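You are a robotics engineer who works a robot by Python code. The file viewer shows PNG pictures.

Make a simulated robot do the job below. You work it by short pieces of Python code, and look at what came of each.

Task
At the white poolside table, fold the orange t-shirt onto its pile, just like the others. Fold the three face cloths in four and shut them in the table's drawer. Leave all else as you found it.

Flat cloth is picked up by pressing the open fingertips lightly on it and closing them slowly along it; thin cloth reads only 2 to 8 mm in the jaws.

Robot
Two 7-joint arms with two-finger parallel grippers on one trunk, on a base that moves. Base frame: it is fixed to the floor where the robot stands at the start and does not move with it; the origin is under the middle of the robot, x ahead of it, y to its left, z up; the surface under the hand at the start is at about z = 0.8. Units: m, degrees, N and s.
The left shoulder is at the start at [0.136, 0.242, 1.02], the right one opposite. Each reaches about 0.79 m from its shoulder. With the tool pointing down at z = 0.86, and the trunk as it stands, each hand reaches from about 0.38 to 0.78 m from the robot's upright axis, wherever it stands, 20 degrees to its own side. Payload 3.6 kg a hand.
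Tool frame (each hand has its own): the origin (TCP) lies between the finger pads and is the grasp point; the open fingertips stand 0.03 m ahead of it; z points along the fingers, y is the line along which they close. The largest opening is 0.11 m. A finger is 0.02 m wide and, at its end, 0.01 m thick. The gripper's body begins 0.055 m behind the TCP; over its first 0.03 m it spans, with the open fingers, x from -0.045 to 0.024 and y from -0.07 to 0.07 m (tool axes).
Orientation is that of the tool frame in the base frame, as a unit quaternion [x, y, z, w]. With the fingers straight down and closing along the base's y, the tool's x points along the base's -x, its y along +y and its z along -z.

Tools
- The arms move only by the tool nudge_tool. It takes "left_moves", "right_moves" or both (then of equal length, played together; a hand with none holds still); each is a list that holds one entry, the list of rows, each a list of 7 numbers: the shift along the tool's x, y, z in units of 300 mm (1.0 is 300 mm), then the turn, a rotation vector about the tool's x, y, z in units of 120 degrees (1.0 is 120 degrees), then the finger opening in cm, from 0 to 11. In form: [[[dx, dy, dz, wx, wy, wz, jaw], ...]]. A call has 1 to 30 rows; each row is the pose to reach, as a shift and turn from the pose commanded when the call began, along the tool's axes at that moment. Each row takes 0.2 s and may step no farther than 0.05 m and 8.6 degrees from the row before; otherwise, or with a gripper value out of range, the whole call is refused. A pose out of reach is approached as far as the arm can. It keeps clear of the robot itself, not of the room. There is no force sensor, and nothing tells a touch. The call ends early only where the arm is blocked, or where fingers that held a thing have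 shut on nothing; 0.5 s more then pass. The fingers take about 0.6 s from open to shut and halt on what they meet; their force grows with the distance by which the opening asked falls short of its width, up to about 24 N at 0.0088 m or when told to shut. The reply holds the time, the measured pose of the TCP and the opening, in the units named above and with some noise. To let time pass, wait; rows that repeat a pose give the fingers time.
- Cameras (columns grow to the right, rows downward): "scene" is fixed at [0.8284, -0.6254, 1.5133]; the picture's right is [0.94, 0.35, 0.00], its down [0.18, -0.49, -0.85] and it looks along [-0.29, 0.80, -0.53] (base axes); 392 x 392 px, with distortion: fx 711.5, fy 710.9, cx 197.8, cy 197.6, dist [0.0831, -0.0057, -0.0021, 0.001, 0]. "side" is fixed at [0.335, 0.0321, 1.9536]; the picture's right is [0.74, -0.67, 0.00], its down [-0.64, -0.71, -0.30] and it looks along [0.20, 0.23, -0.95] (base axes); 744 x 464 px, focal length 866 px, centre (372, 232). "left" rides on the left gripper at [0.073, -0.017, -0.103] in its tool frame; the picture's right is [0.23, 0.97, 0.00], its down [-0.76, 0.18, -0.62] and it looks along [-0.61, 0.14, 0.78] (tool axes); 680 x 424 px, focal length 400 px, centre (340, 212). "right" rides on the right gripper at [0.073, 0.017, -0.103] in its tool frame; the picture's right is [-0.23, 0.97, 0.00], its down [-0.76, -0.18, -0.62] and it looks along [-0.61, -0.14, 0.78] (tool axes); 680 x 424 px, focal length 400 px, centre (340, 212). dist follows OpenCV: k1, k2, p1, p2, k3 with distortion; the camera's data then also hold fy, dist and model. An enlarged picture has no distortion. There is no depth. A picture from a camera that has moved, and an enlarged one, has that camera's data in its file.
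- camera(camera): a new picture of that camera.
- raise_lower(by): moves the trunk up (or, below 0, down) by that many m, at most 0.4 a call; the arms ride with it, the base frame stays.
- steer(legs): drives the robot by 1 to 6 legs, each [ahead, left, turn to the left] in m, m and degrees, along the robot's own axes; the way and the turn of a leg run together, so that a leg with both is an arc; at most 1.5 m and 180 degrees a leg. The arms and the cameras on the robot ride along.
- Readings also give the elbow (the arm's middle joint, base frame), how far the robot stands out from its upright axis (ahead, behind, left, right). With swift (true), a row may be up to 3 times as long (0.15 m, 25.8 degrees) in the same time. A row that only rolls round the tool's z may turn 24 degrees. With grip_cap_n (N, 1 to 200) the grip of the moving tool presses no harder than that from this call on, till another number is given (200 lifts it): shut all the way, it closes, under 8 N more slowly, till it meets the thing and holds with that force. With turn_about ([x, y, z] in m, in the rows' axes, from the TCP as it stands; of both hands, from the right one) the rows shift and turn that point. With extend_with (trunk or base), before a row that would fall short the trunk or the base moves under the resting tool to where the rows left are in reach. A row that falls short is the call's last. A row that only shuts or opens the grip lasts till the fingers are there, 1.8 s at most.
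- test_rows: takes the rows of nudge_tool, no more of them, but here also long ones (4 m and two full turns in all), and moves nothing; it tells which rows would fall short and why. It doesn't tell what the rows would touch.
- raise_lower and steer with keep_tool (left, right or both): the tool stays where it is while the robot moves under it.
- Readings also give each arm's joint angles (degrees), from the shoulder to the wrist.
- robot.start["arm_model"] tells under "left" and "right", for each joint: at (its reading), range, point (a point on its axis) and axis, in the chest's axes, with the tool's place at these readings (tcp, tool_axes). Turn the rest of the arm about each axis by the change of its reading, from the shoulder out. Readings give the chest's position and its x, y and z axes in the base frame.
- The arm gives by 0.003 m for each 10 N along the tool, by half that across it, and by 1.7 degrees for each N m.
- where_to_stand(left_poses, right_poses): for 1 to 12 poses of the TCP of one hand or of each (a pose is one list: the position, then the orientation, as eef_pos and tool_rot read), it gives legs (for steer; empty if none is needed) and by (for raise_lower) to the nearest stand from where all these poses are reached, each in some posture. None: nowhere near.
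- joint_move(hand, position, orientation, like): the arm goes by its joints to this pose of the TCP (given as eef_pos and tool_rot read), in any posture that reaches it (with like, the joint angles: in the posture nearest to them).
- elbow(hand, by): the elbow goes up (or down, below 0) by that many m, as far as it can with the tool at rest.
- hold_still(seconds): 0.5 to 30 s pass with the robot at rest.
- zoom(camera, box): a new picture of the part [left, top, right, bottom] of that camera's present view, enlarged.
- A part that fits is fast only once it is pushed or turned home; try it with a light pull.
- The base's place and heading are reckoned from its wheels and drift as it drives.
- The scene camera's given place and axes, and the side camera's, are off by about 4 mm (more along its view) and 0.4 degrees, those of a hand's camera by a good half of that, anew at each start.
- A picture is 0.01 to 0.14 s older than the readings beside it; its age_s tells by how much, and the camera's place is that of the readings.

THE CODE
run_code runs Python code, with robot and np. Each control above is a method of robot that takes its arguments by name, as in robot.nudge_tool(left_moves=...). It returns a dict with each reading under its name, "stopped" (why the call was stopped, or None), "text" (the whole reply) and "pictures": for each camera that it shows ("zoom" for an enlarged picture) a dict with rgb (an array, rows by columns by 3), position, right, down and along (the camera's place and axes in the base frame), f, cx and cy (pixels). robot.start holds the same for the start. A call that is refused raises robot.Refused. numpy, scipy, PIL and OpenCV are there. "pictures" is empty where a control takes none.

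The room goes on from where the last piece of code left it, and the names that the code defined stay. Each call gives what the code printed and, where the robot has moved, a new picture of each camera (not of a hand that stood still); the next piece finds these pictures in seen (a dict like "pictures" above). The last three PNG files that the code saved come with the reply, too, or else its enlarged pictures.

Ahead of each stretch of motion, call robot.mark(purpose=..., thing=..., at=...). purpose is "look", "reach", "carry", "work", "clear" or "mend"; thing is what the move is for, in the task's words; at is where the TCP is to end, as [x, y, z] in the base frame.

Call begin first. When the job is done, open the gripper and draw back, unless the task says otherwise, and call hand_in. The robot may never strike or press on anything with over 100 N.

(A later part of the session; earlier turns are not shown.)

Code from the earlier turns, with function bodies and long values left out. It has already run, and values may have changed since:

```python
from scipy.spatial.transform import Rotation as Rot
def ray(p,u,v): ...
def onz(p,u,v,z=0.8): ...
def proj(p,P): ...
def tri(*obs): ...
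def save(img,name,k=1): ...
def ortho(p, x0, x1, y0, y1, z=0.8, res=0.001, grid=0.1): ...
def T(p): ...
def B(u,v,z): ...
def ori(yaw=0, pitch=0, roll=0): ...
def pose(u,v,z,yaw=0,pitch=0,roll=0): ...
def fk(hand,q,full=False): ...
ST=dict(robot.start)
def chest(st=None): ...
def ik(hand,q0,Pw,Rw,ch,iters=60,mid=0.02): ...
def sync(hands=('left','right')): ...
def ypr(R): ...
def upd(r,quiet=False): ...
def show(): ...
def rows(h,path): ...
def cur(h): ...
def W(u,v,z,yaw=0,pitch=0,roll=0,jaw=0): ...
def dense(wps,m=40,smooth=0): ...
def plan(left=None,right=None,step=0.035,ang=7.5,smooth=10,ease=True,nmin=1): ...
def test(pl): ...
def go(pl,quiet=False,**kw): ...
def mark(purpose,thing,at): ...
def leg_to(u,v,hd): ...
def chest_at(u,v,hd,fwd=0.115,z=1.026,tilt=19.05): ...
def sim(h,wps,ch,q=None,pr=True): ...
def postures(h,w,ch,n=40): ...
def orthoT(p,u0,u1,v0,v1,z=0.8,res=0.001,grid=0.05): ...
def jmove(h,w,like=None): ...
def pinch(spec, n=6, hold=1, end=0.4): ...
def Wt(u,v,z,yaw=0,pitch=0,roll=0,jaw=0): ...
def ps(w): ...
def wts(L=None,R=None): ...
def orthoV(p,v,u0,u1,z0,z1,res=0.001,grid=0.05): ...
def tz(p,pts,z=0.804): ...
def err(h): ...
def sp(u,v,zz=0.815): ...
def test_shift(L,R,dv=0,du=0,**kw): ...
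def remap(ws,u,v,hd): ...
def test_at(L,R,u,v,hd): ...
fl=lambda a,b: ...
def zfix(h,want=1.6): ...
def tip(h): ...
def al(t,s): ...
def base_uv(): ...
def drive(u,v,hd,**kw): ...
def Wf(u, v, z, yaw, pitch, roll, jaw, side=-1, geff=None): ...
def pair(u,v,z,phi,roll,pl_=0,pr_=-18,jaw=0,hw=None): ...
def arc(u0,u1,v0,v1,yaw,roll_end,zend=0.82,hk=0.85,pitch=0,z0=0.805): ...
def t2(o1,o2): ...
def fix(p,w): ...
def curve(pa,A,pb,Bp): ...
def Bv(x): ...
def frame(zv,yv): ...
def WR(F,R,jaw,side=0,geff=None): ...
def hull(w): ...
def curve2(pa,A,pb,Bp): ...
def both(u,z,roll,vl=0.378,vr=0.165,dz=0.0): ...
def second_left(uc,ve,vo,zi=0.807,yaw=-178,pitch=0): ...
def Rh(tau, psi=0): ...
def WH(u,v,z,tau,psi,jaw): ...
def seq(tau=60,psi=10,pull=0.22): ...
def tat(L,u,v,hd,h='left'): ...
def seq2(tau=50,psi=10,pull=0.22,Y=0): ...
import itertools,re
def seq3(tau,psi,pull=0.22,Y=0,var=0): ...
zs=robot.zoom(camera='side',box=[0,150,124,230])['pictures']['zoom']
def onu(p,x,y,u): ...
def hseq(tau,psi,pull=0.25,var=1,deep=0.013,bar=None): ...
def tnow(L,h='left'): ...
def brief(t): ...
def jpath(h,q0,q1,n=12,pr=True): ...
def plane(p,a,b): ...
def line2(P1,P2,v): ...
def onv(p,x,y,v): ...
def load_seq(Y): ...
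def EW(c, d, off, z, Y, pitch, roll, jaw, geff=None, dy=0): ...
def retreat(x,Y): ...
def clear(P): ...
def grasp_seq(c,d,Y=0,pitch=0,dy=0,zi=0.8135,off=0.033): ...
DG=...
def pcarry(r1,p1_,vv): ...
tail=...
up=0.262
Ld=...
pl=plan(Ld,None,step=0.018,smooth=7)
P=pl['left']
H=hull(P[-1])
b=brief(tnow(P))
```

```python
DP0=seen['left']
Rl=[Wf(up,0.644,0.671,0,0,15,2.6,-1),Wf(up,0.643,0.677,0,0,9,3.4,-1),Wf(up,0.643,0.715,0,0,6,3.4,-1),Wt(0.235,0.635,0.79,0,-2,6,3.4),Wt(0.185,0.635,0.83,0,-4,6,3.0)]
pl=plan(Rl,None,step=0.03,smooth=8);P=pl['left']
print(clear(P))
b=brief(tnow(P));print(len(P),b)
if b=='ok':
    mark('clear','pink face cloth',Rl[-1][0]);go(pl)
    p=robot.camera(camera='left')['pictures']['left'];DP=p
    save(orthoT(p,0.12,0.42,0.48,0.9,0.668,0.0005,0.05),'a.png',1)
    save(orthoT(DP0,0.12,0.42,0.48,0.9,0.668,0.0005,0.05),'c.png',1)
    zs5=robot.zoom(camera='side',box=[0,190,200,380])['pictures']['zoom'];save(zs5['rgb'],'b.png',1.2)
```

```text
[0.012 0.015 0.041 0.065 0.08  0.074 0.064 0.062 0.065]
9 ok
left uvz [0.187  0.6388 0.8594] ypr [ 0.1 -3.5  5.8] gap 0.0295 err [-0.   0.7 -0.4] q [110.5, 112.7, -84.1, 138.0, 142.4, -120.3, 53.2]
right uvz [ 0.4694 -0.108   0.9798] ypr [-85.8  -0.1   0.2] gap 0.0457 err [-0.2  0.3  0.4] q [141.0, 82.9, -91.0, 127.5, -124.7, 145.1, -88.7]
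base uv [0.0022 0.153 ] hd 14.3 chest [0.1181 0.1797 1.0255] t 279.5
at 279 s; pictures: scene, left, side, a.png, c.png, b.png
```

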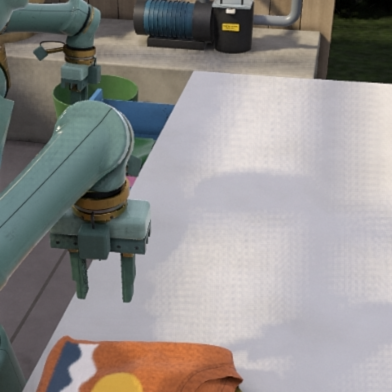

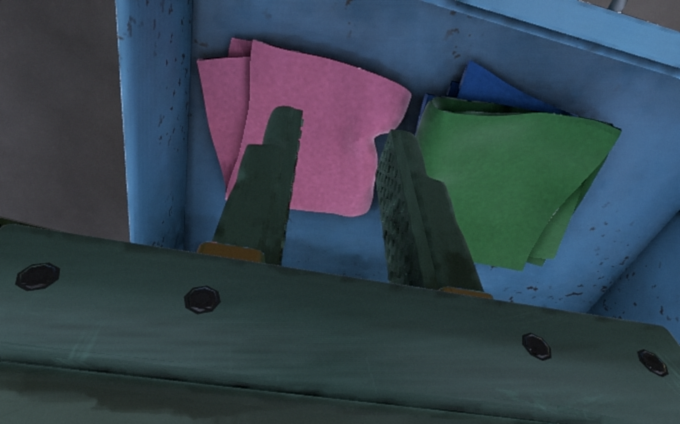

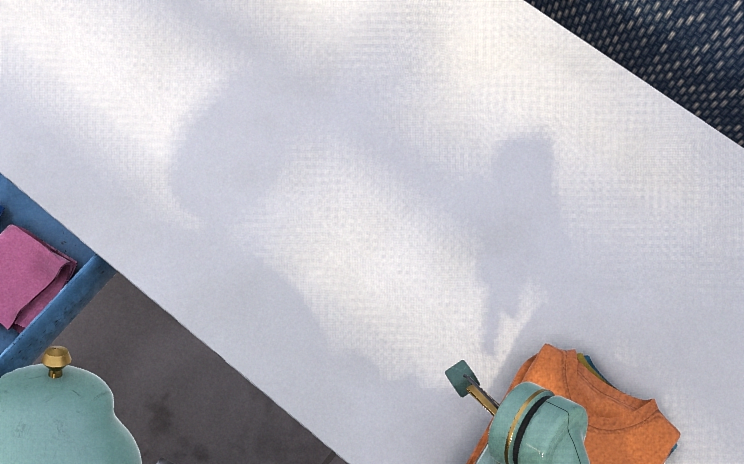

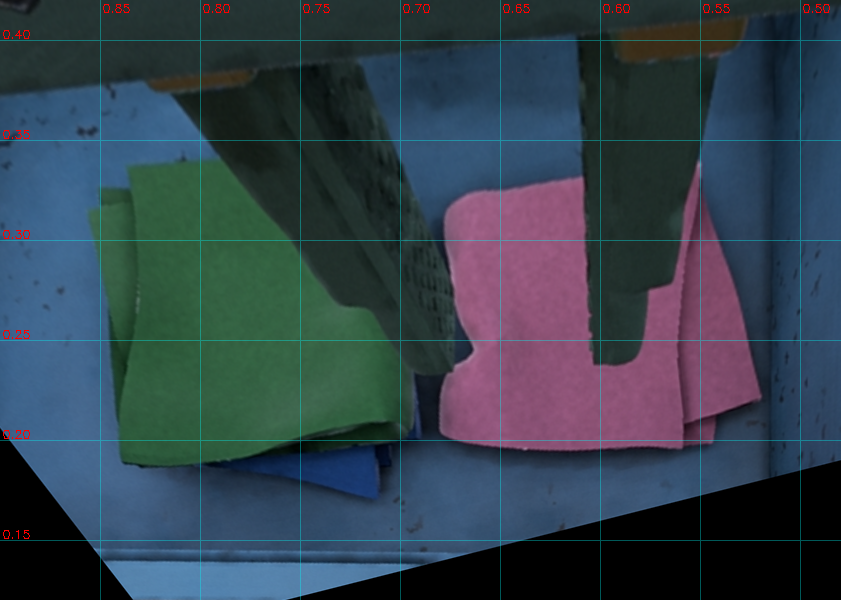

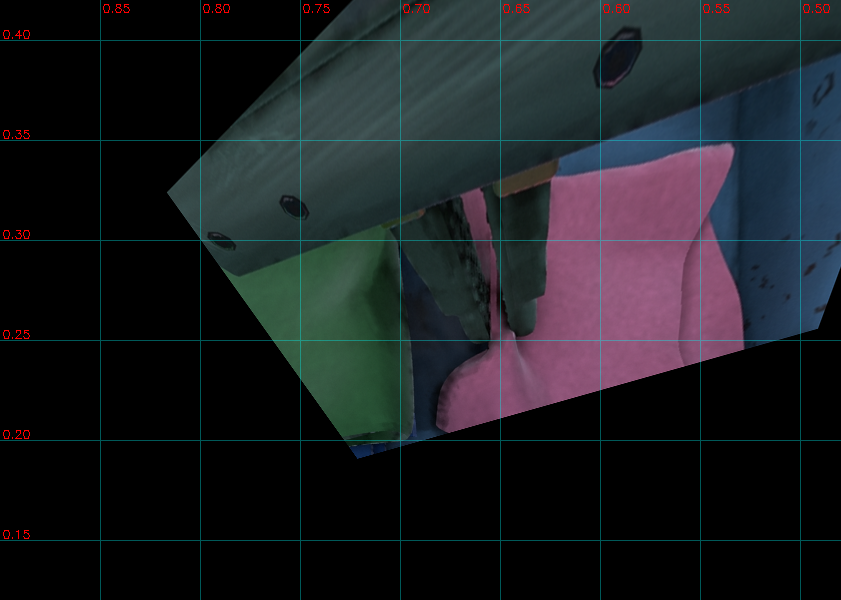

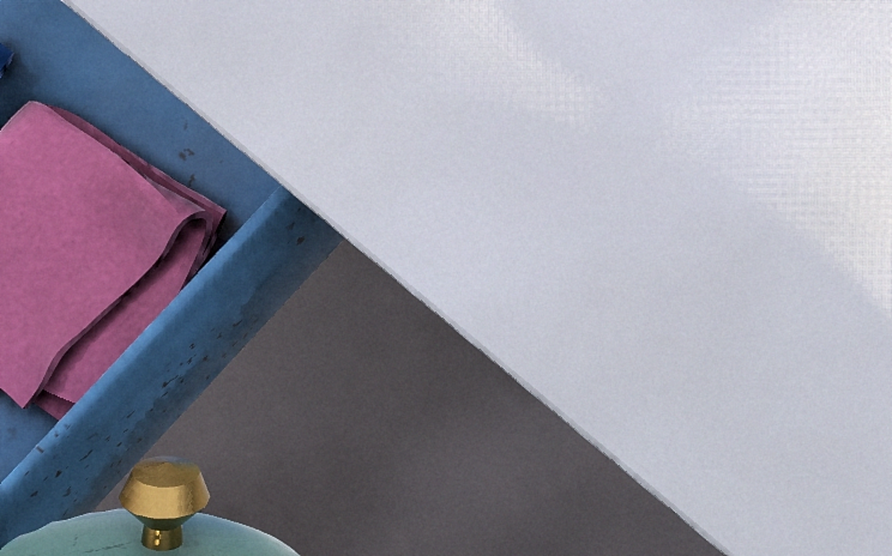

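```python
zp=robot.zoom(camera='left',box=[170,20,430,230])['pictures']['zoom'];save(zp['rgb'],'a.png',1.8)
zq=robot.zoom(camera='side',box=[0,220,124,340])['pictures']['zoom'];save(zq['rgb'],'b.png',1.6)
print(zp['rgb'].shape,zq['rgb'].shape,T(np.array(zp['position'])))
```

```text
(424, 680, 3) (464, 744, 3) [0.1206 0.6311 0.9677]
at 279 s; pictures: a.png, b.png
```

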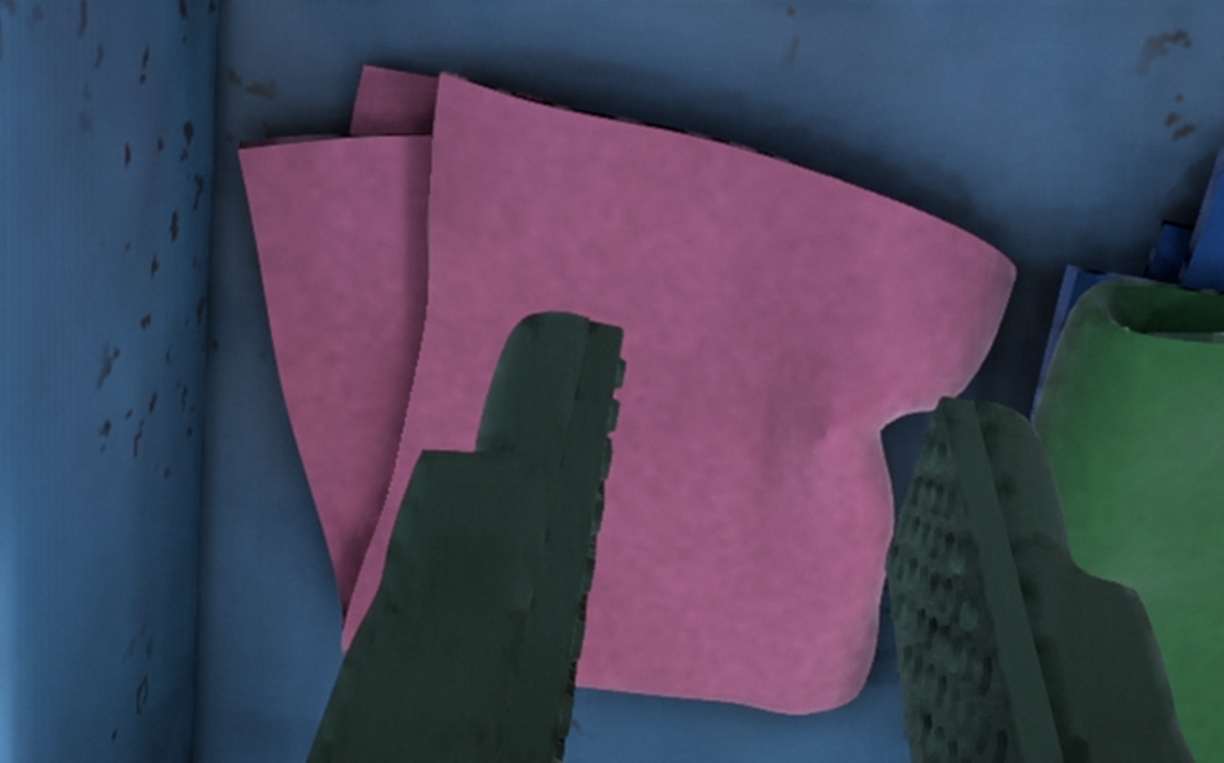

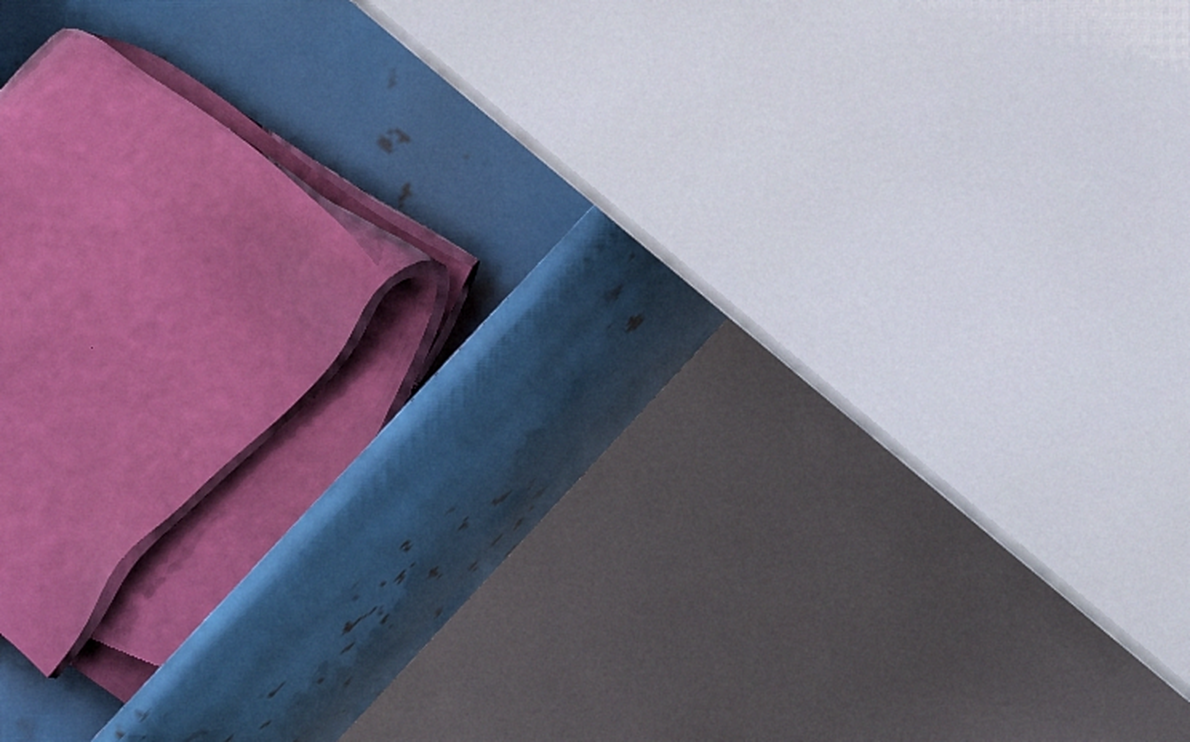

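```python
def shifted(p,d):
    q=dict(p);q['position']=np.array(p['position'])+Bv(np.array(d,float));return q
# frame offset from floor spots
sp_side=T(onz(zq,394/1.6,139/1.6,0.651));print('spot side',sp_side)
save(np.hstack([orthoT(zq,0.17,0.40,0.5,0.70,0.651,0.0004,0.02),orthoT(DG,0.17,0.40,0.5,0.70,0.651,0.0004,0.02)]),'a.png',1.2)
zqs=shifted(zq,[0.005,-0.006,0])
print('T',t2((zp,441/1.8,73/1.8),(zqs,52/1.6,677/1.6)))
for z in(0.654,0.66,0.666):
    print(z,'B',T(onz(zp,364/1.8,66/1.8,z)).round(4),'I1',T(onz(zp,239/1.8,149/1.8,z)).round(4),'inner edge',T(onz(zp,430/1.8,135/1.8,z)).round(4),T(onz(zqs,92/1.6,638/1.6,z)).round(4),T(onz(zqs,158/1.6,664/1.6,z)).round(4))
# top end edge heights
for (x,y) in[(90,620),(122,560),(200,488),(290,410),(350,335),(385,282)]:
    o,d=ray(zqs,x/1.6,y/1.6);best=None
    for (a,b) in np.array([np.interp(np.linspace(0,5,300),np.arange(6),c) for c in([441,432,425,403,378,343],[73,160,320,430,530,645])]).T:
        X,e=tri((zqs,x/1.6,y/1.6),(zp,a/1.8,b/1.8))
        if best is None or e[0]<best[1]: best=(T(X),e[0])
    print('top edge',best[0].round(4),round(best[1],4))
print('wall foot',T(onz(zp,217/1.8,50/1.8,0.651)),T(onz(zp,193/1.8,700/1.8,0.651)))
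```

```text
spot side [0.3431 0.6049 0.651 ]
T (array([0.1977, 0.5591, 0.6656]), array([0.0006, 0.0006]))
0.654 B [0.2029 0.5402 0.654 ] I1 [0.2265 0.5151 0.654 ] inner edge [0.213  0.5552 0.654 ] [0.2099 0.5641 0.654 ] [0.2155 0.5467 0.654 ]
0.66 B [0.2013 0.542  0.66  ] I1 [0.2245 0.5173 0.66  ] inner edge [0.2112 0.5567 0.66  ] [0.2105 0.5614 0.66  ] [0.2161 0.5441 0.66  ]
0.666 B [0.1997 0.5437 0.666 ] I1 [0.2224 0.5195 0.666 ] inner edge [0.2094 0.5581 0.666 ] [0.2111 0.5586 0.666 ] [0.2167 0.5414 0.666 ]
top edge [0.2145 0.5602 0.6705] 0.0001
top edge [0.2302 0.5626 0.6755] 0.0
top edge [0.2545 0.5621 0.6723] 0.0
top edge [0.2822 0.5594 0.6715] 0.0
top edge [0.3053 0.5576 0.6799] 0.0001
top edge [0.3204 0.5565 0.6884] 0.0
wall foot [0.2084 0.5087 0.651 ] [0.3793 0.5069 0.651 ]
at 279 s; pictures: a.png
```

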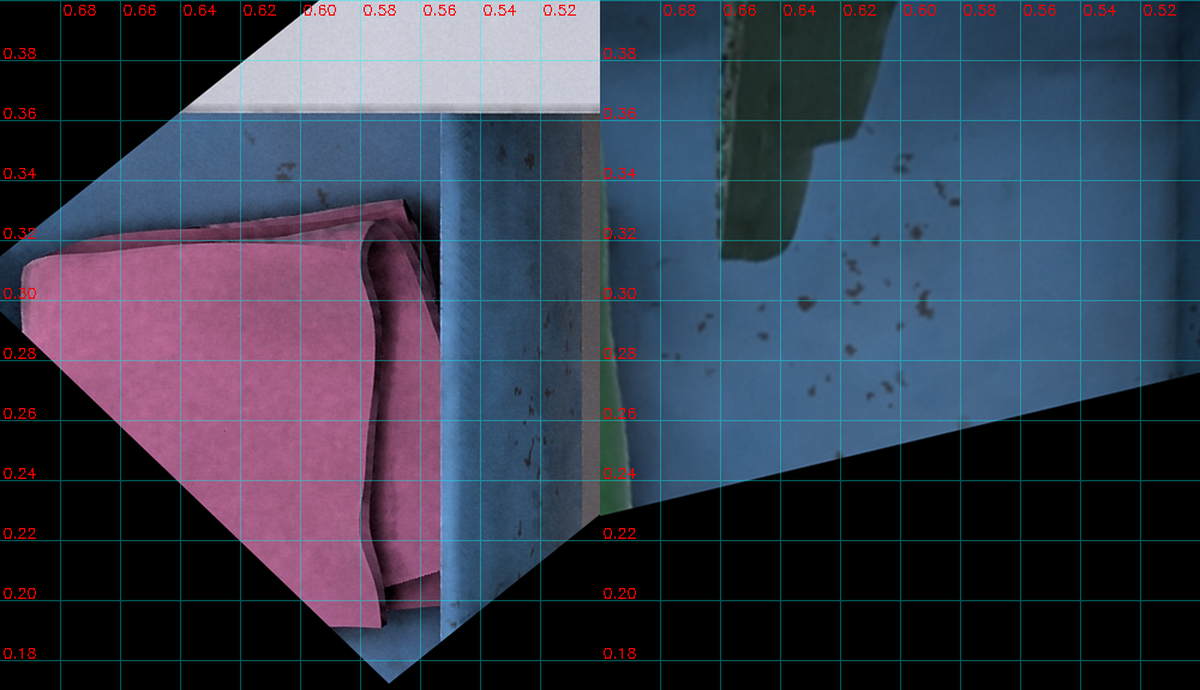

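```python
def WP(u,v,z,pitch,yaw=0,jaw=0):
    R=ori(yaw,pitch,0);return (B(u,v,z)-R.apply([-0.01,0,0.03]),R,jaw)
def shut_path(v,p0,p1,yaw=0):
    A=[WP(0.125,(v+0.64)/2,0.812,p0*0.5,yaw/2,1),WP(0.10,v,0.785,p0*0.9,yaw,0),WP(0.108,v,0.728,p0,yaw,0)]
    Bp=[WP(0.125,v,0.725,p0,yaw),WP(0.25,v,0.72,(p0+p1)/2+4,yaw),WP(0.365,v,0.715,p1,yaw)]
    return A,Bp
for v,p0,p1 in itertools.product((0.66,0.70,0.73),(12,22),(38,)):
    A,Bp=shut_path(v,p0,p1)
    P=plan(A,None,step=0.035,smooth=10)['left']
    Q=[WP(0.108+f*0.275,v,0.728-0.013*f,p0+(p1-p0)*min(1,f*1.15)) for f in np.linspace(0.06,1,14)]
    print(v,p0,p1,len(P),brief(tnow(P+Q+[WP(0.33,v,0.75,p1),WP(0.28,v,0.86,p1*0.6)])))
H=hull(WP(0.3755,0.7,0.715,38));print(H[:12].round(3))
# height of the pile and the pink
print(t2((DP,621,128),(DG,598,2)))
```

```text
0.66 12 38 6 3 joint 4 at its end  0.035
0.66 22 38 7 3 joint 4 at its end  0.027
0.7 12 38 7 ok
0.7 22 38 7 ok
0.73 12 38 7 ok
0.73 22 38 7 ok
[[0.376 0.69  0.715]
 [0.376 0.71  0.715]
 [0.36  0.69  0.703]
 [0.36  0.71  0.703]
 [0.351 0.635 0.804]
 [0.323 0.635 0.839]
 [0.351 0.765 0.804]
 [0.323 0.765 0.839]
 [0.296 0.635 0.761]
 [0.269 0.635 0.797]
 [0.296 0.765 0.761]
 [0.269 0.765 0.797]]
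(array([0.1937, 0.8532, 0.6443]), array([0.0014, 0.0014]))
at 279 s; pictures: scene, side
```

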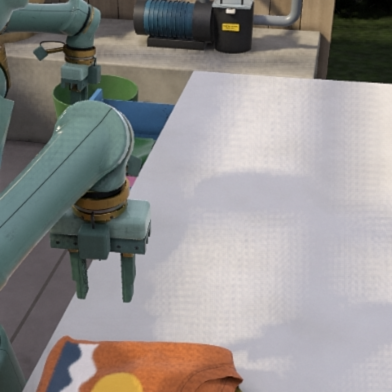

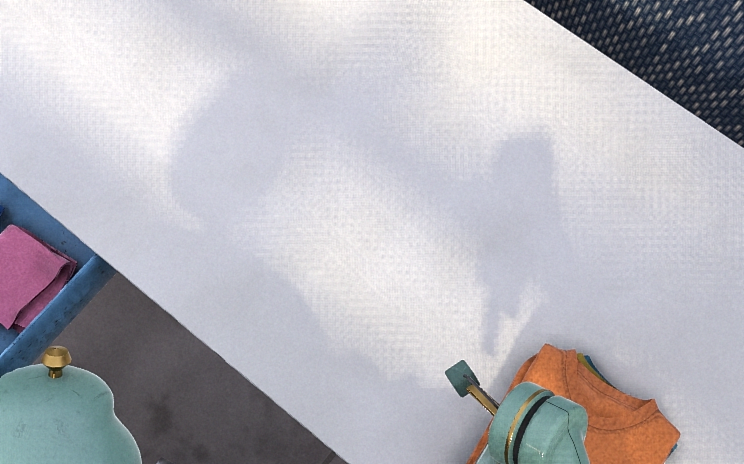

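```python
print('green top corner',t2((DP,522,269),(DG,484,184)))
v,p0,p1=0.72,18,42
A=[WP(0.125,0.69,0.815,p0*0.5,0,1),WP(0.098,v,0.785,p0*0.9,0,0),WP(0.106,v,0.730,p0,0,0)]
P=plan(A,None,step=0.035,smooth=10)['left']
us=[0.116,0.124,0.134,0.15,0.172,0.197,0.222,0.247,0.272,0.297,0.32,0.34,0.355,0.365]
Q=[WP(u,v,0.728-0.011*(u-0.116)/0.26,p0+(p1-p0)*min(1,(u-0.116)/0.22)) for u in us]
print(clear(P));print([round(hull(w)[4:12,0].max(),3) for w in Q[-5:]])
b=brief(tnow(P+Q+[WP(0.384,v,0.717,p1),WP(0.33,v,0.75,p1),WP(0.28,v,0.86,p1*0.6)]));print(len(P),b)
if b=='ok':
    mark('reach','drawer',P[-1][0]);go({'left':P},True)
    mark('work','drawer',WP(0.378,v,0.717,p1)[0]);go({'left':Q})
    pm=np.array(ST['left_eef_pos'])+Rot.from_quat(ST['left_tool_rot']).apply([-0.01,0,0.03]);print('contact',T(pm))
```

```text
green top corner (array([0.3174, 0.8187, 0.6931]), array([0.0004, 0.0004]))
[0.059 0.053 0.047 0.036 0.023 0.016 0.014]
[np.float64(0.273), np.float64(0.292), np.float64(0.309), np.float64(0.324), np.float64(0.334)]
7 ok
left uvz [0.3349 0.7203 0.7336] ypr [-0.2 41.7 -0.1] gap 0.0 err [-2.6  0.3  0.5] q [133.2, 109.5, -136.1, 118.0, 81.1, -37.1, 9.4]
right uvz [ 0.4689 -0.1079  0.9802] ypr [-85.8  -0.1   0.2] gap 0.0457 err [-0.7  0.4  0.8] q [141.0, 82.9, -90.9, 127.5, -124.7, 145.2, -88.8]
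base uv [0.0022 0.153 ] hd 14.3 chest [0.1173 0.1797 1.0255] t 284.6
contact [0.3624 0.7202 0.7179]
at 285 s; pictures: scene, left, side
```

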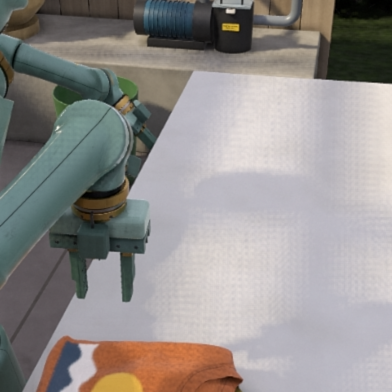

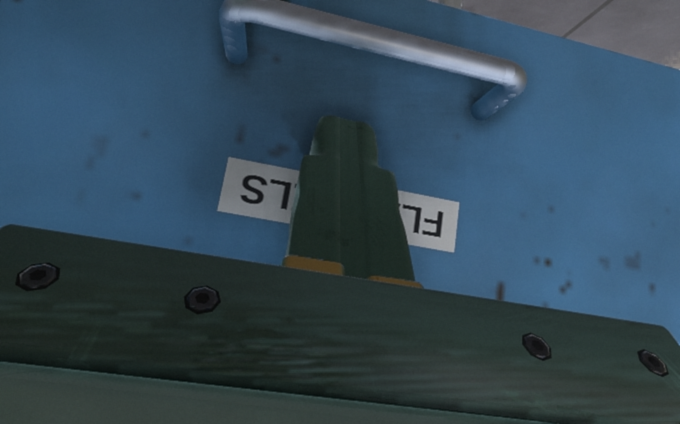

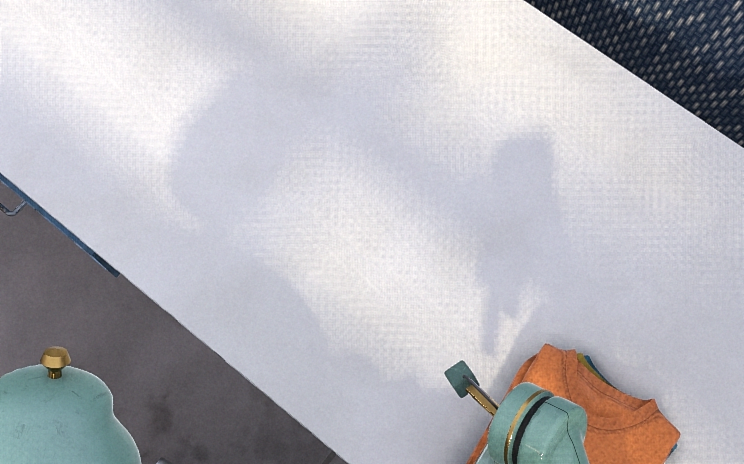

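```python
def handle_u(p):
    im=orthoT(p,0.30,0.37,0.70,0.722,0.68,0.0002,0).astype(float);g=im.mean(2).mean(1);us=np.linspace(0.37,0.30,len(g))
    m=us<0.352;g=g[m];us=us[m];b=im[...,2].mean(1)[m]-im[...,0].mean(1)[m];w=np.clip(b-np.median(b)-3,0,None)
    return float((w*us).sum()/w.sum())
zn=robot.zoom(camera='side',box=[0,150,124,230])['pictures']['zoom'];save(np.hstack([zs['rgb'][150:,:330],zn['rgb'][150:,:330]]),'a.png',1.5)
try:
    u0_=handle_u(zs);u1_=handle_u(zn);print(u0_,u1_)
except Exception as e: print(e)
```

```text
0.33615324630499294 0.3252059420450094
at 285 s; pictures: a.png
```

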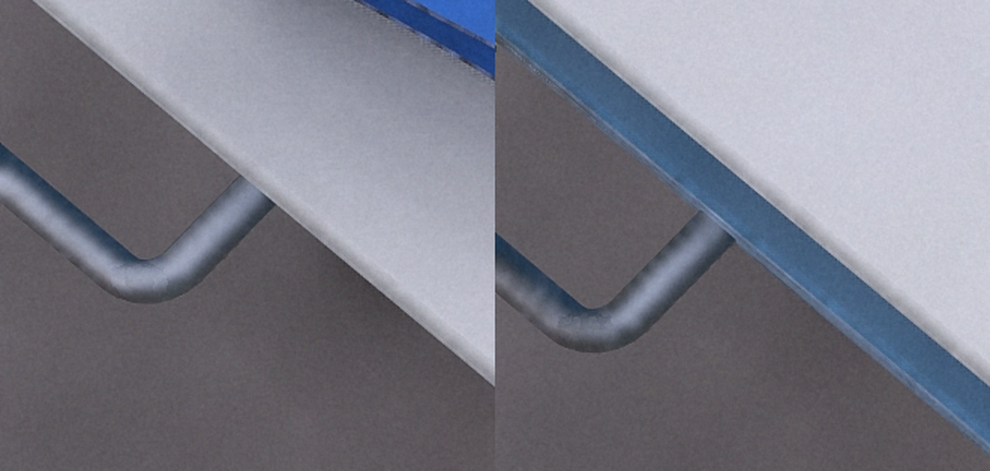

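```python
go({'left':[WP(u,v,0.717,p1) for u in(0.370,0.375,0.378,0.3805)]})
zn=robot.zoom(camera='side',box=[0,150,124,230])['pictures']['zoom'];save(np.hstack([zs['rgb'][150:,:330],zn['rgb'][150:,:330]]),'a.png',1.5)
print(handle_u(zs),handle_u(zn))
```

```text
left uvz [0.3469 0.7203 0.7331] ypr [-0.1 41.6 -0.2] gap 0.0 err [-6.1  0.3  0.5] q [126.6, 104.1, -132.7, 116.7, 78.2, -32.4, 13.6]
right uvz [ 0.4682 -0.1079  0.98  ] ypr [-85.8  -0.1   0.2] gap 0.0457 err [-1.4  0.4  0.6] q [140.8, 82.9, -91.0, 127.5, -124.6, 145.0, -88.7]
base uv [0.0021 0.153 ] hd 14.4 chest [0.1162 0.1794 1.026 ] t 285.8
0.33615324630499294 0.33652188976793884
at 286 s; pictures: scene, left, side, a.png
```

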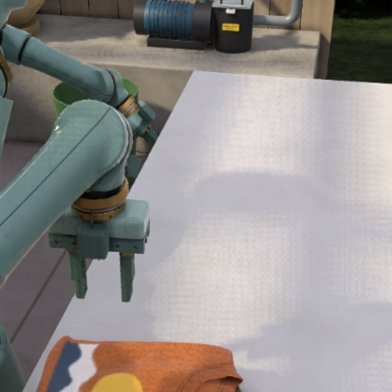

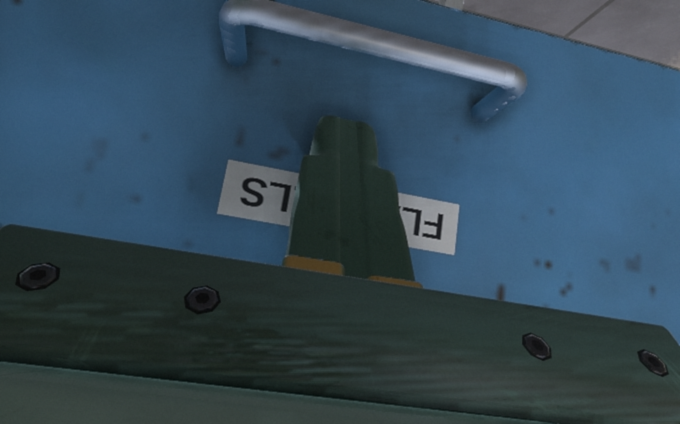

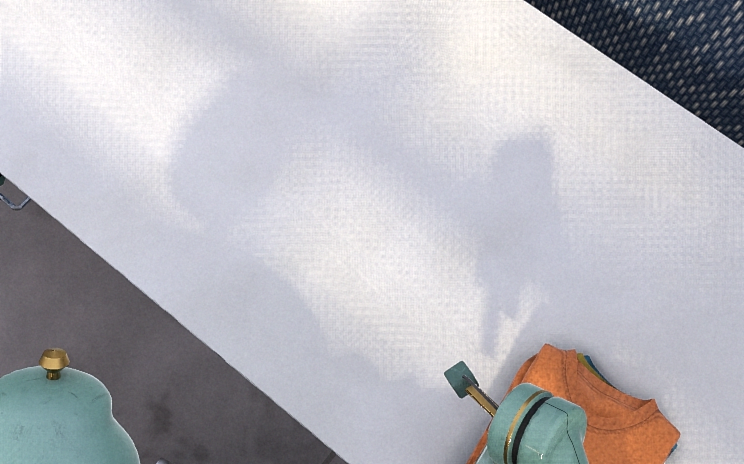

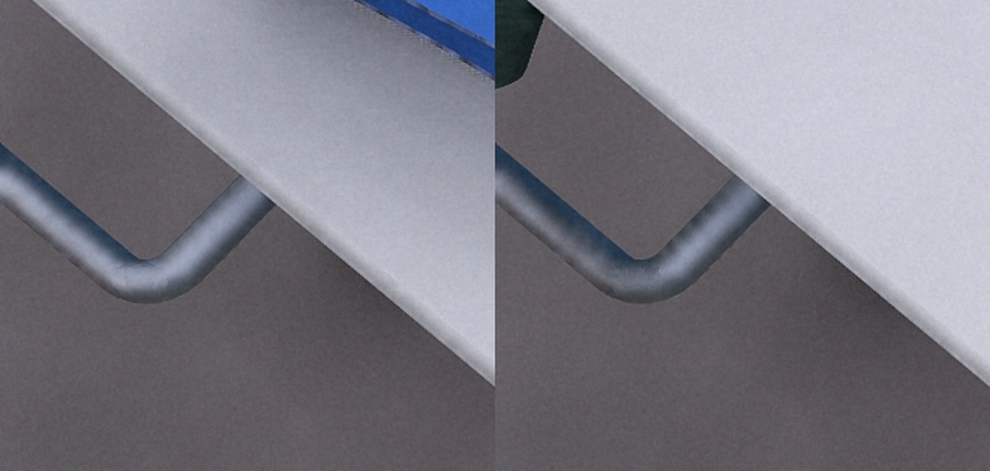

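```python
L=[WP(0.345,v,0.735,p1,0,0),WP(0.29,v+0.01,0.79,p1-6,0,4),WP(0.26,v+0.02,0.85,p1-14,0,8)]
done=False
for Rend in[(0.34,-0.25,0.97),(0.36,-0.24,0.97),(0.40,-0.22,0.98)]:
    r0=np.array([0.469,-0.108,0.95]);r1=np.array(Rend)
    R=[Wt(*(r0+(r1-r0)*f),-86,0,0,4.5+3.5*f) for f in(0.25,0.65,1.0)]
    pl=plan(L,R,step=0.035,smooth=12);t=test(pl)
    if 'short' not in t['text']:
        mark('clear','drawer',L[-1][0]);go(pl);done=True;break
if done:
    zn=robot.zoom(camera='side',box=[0,150,124,230])['pictures']['zoom'];print(handle_u(zs),handle_u(zn))
    save(robot.zoom(camera='side',box=[460,310,720,464])['pictures']['zoom']['rgb'],'a.png',1.2)
    save(robot.zoom(camera='scene',box=[20,270,270,392])['pictures']['zoom']['rgb'],'b.png',2)
```

```text
n 7 every row is in reach
left uvz [0.2374 0.7404 0.8708] ypr [-0.2 28.   0.1] gap 0.0799 err [ 0.3  0.4 -1. ] q [109.5, 121.7, -86.3, 124.7, 120.2, -78.1, 9.6]
right uvz [ 0.3399 -0.2501  1.0008] ypr [-85.9   0.   -0.2] gap 0.081 err [-0.1 -0.1  0.8] q [98.5, 128.9, -45.4, 131.5, -116.9, 144.8, -126.2]
base uv [0.0022 0.153 ] hd 14.3 chest [0.1177 0.1796 1.0257] t 288.2
0.33615324630499294 0.33615144881892306
at 288 s; pictures: scene, right, left, side, a.png, b.png
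```

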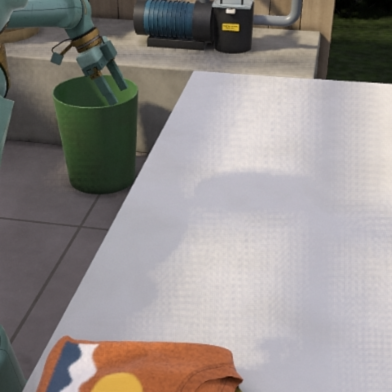

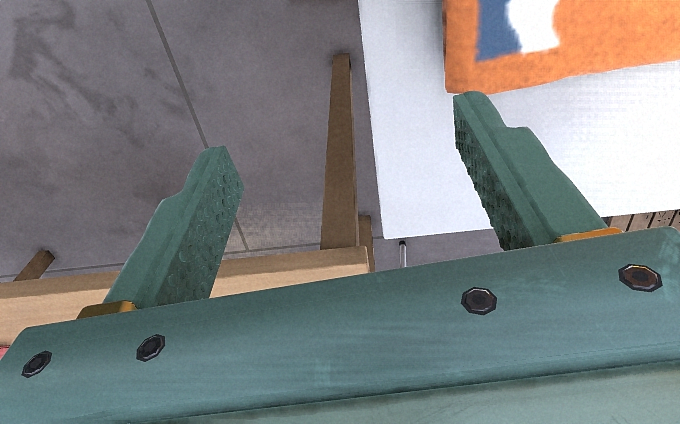

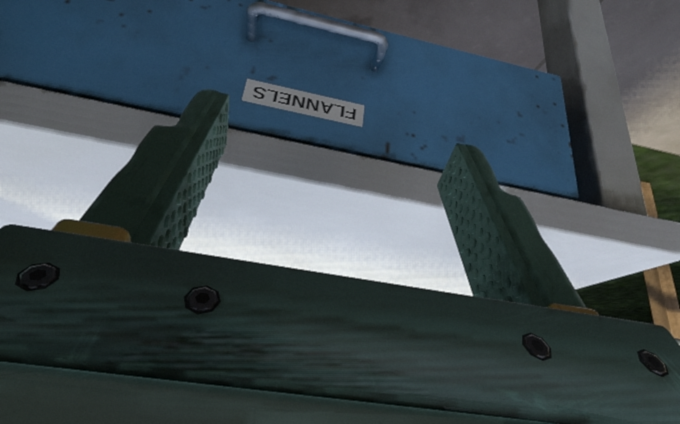

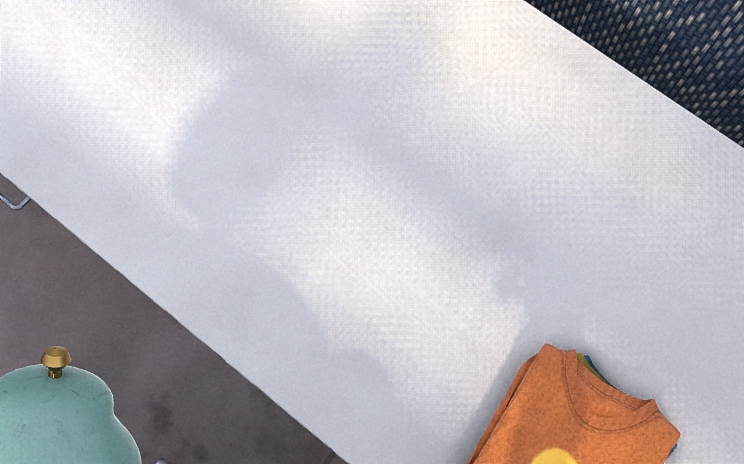

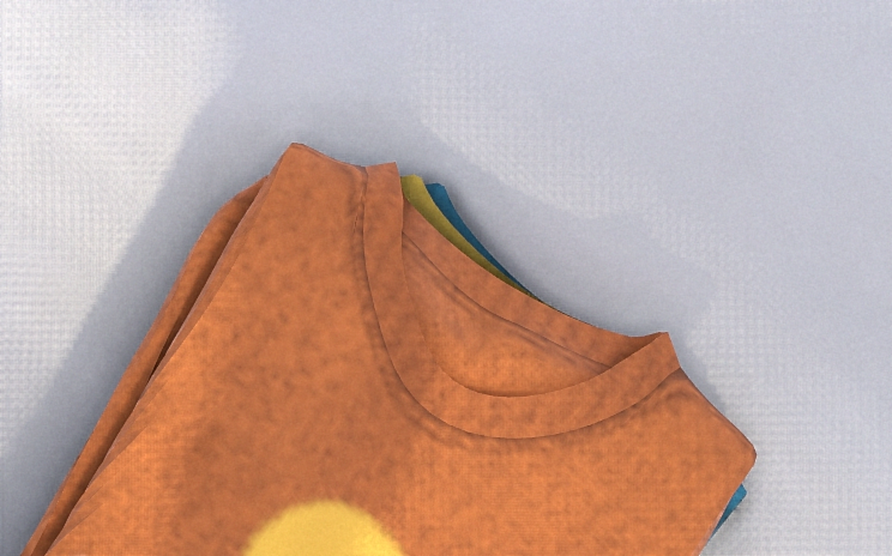

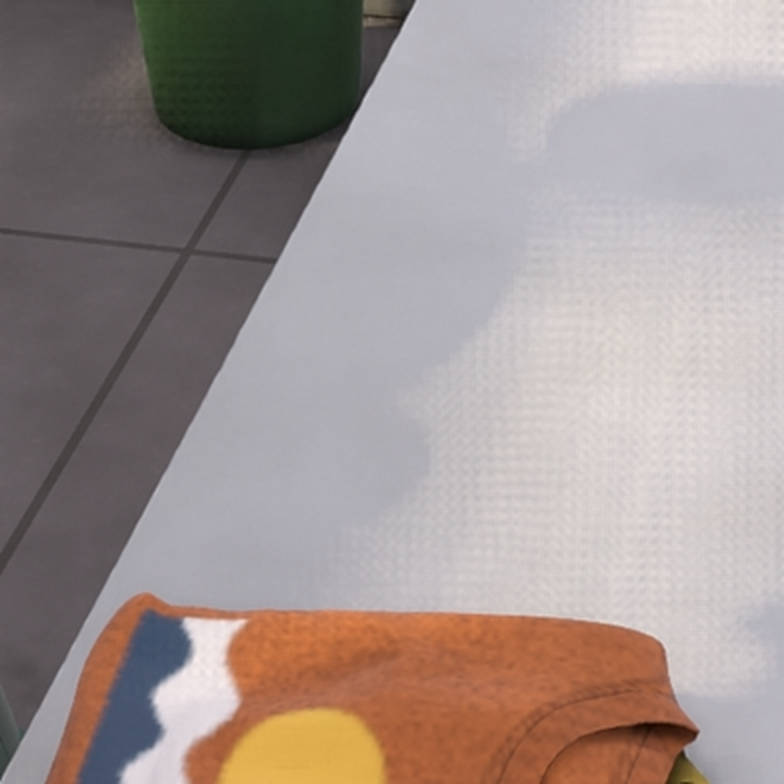

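Request:
hand_in()

```text
Handed in.
```

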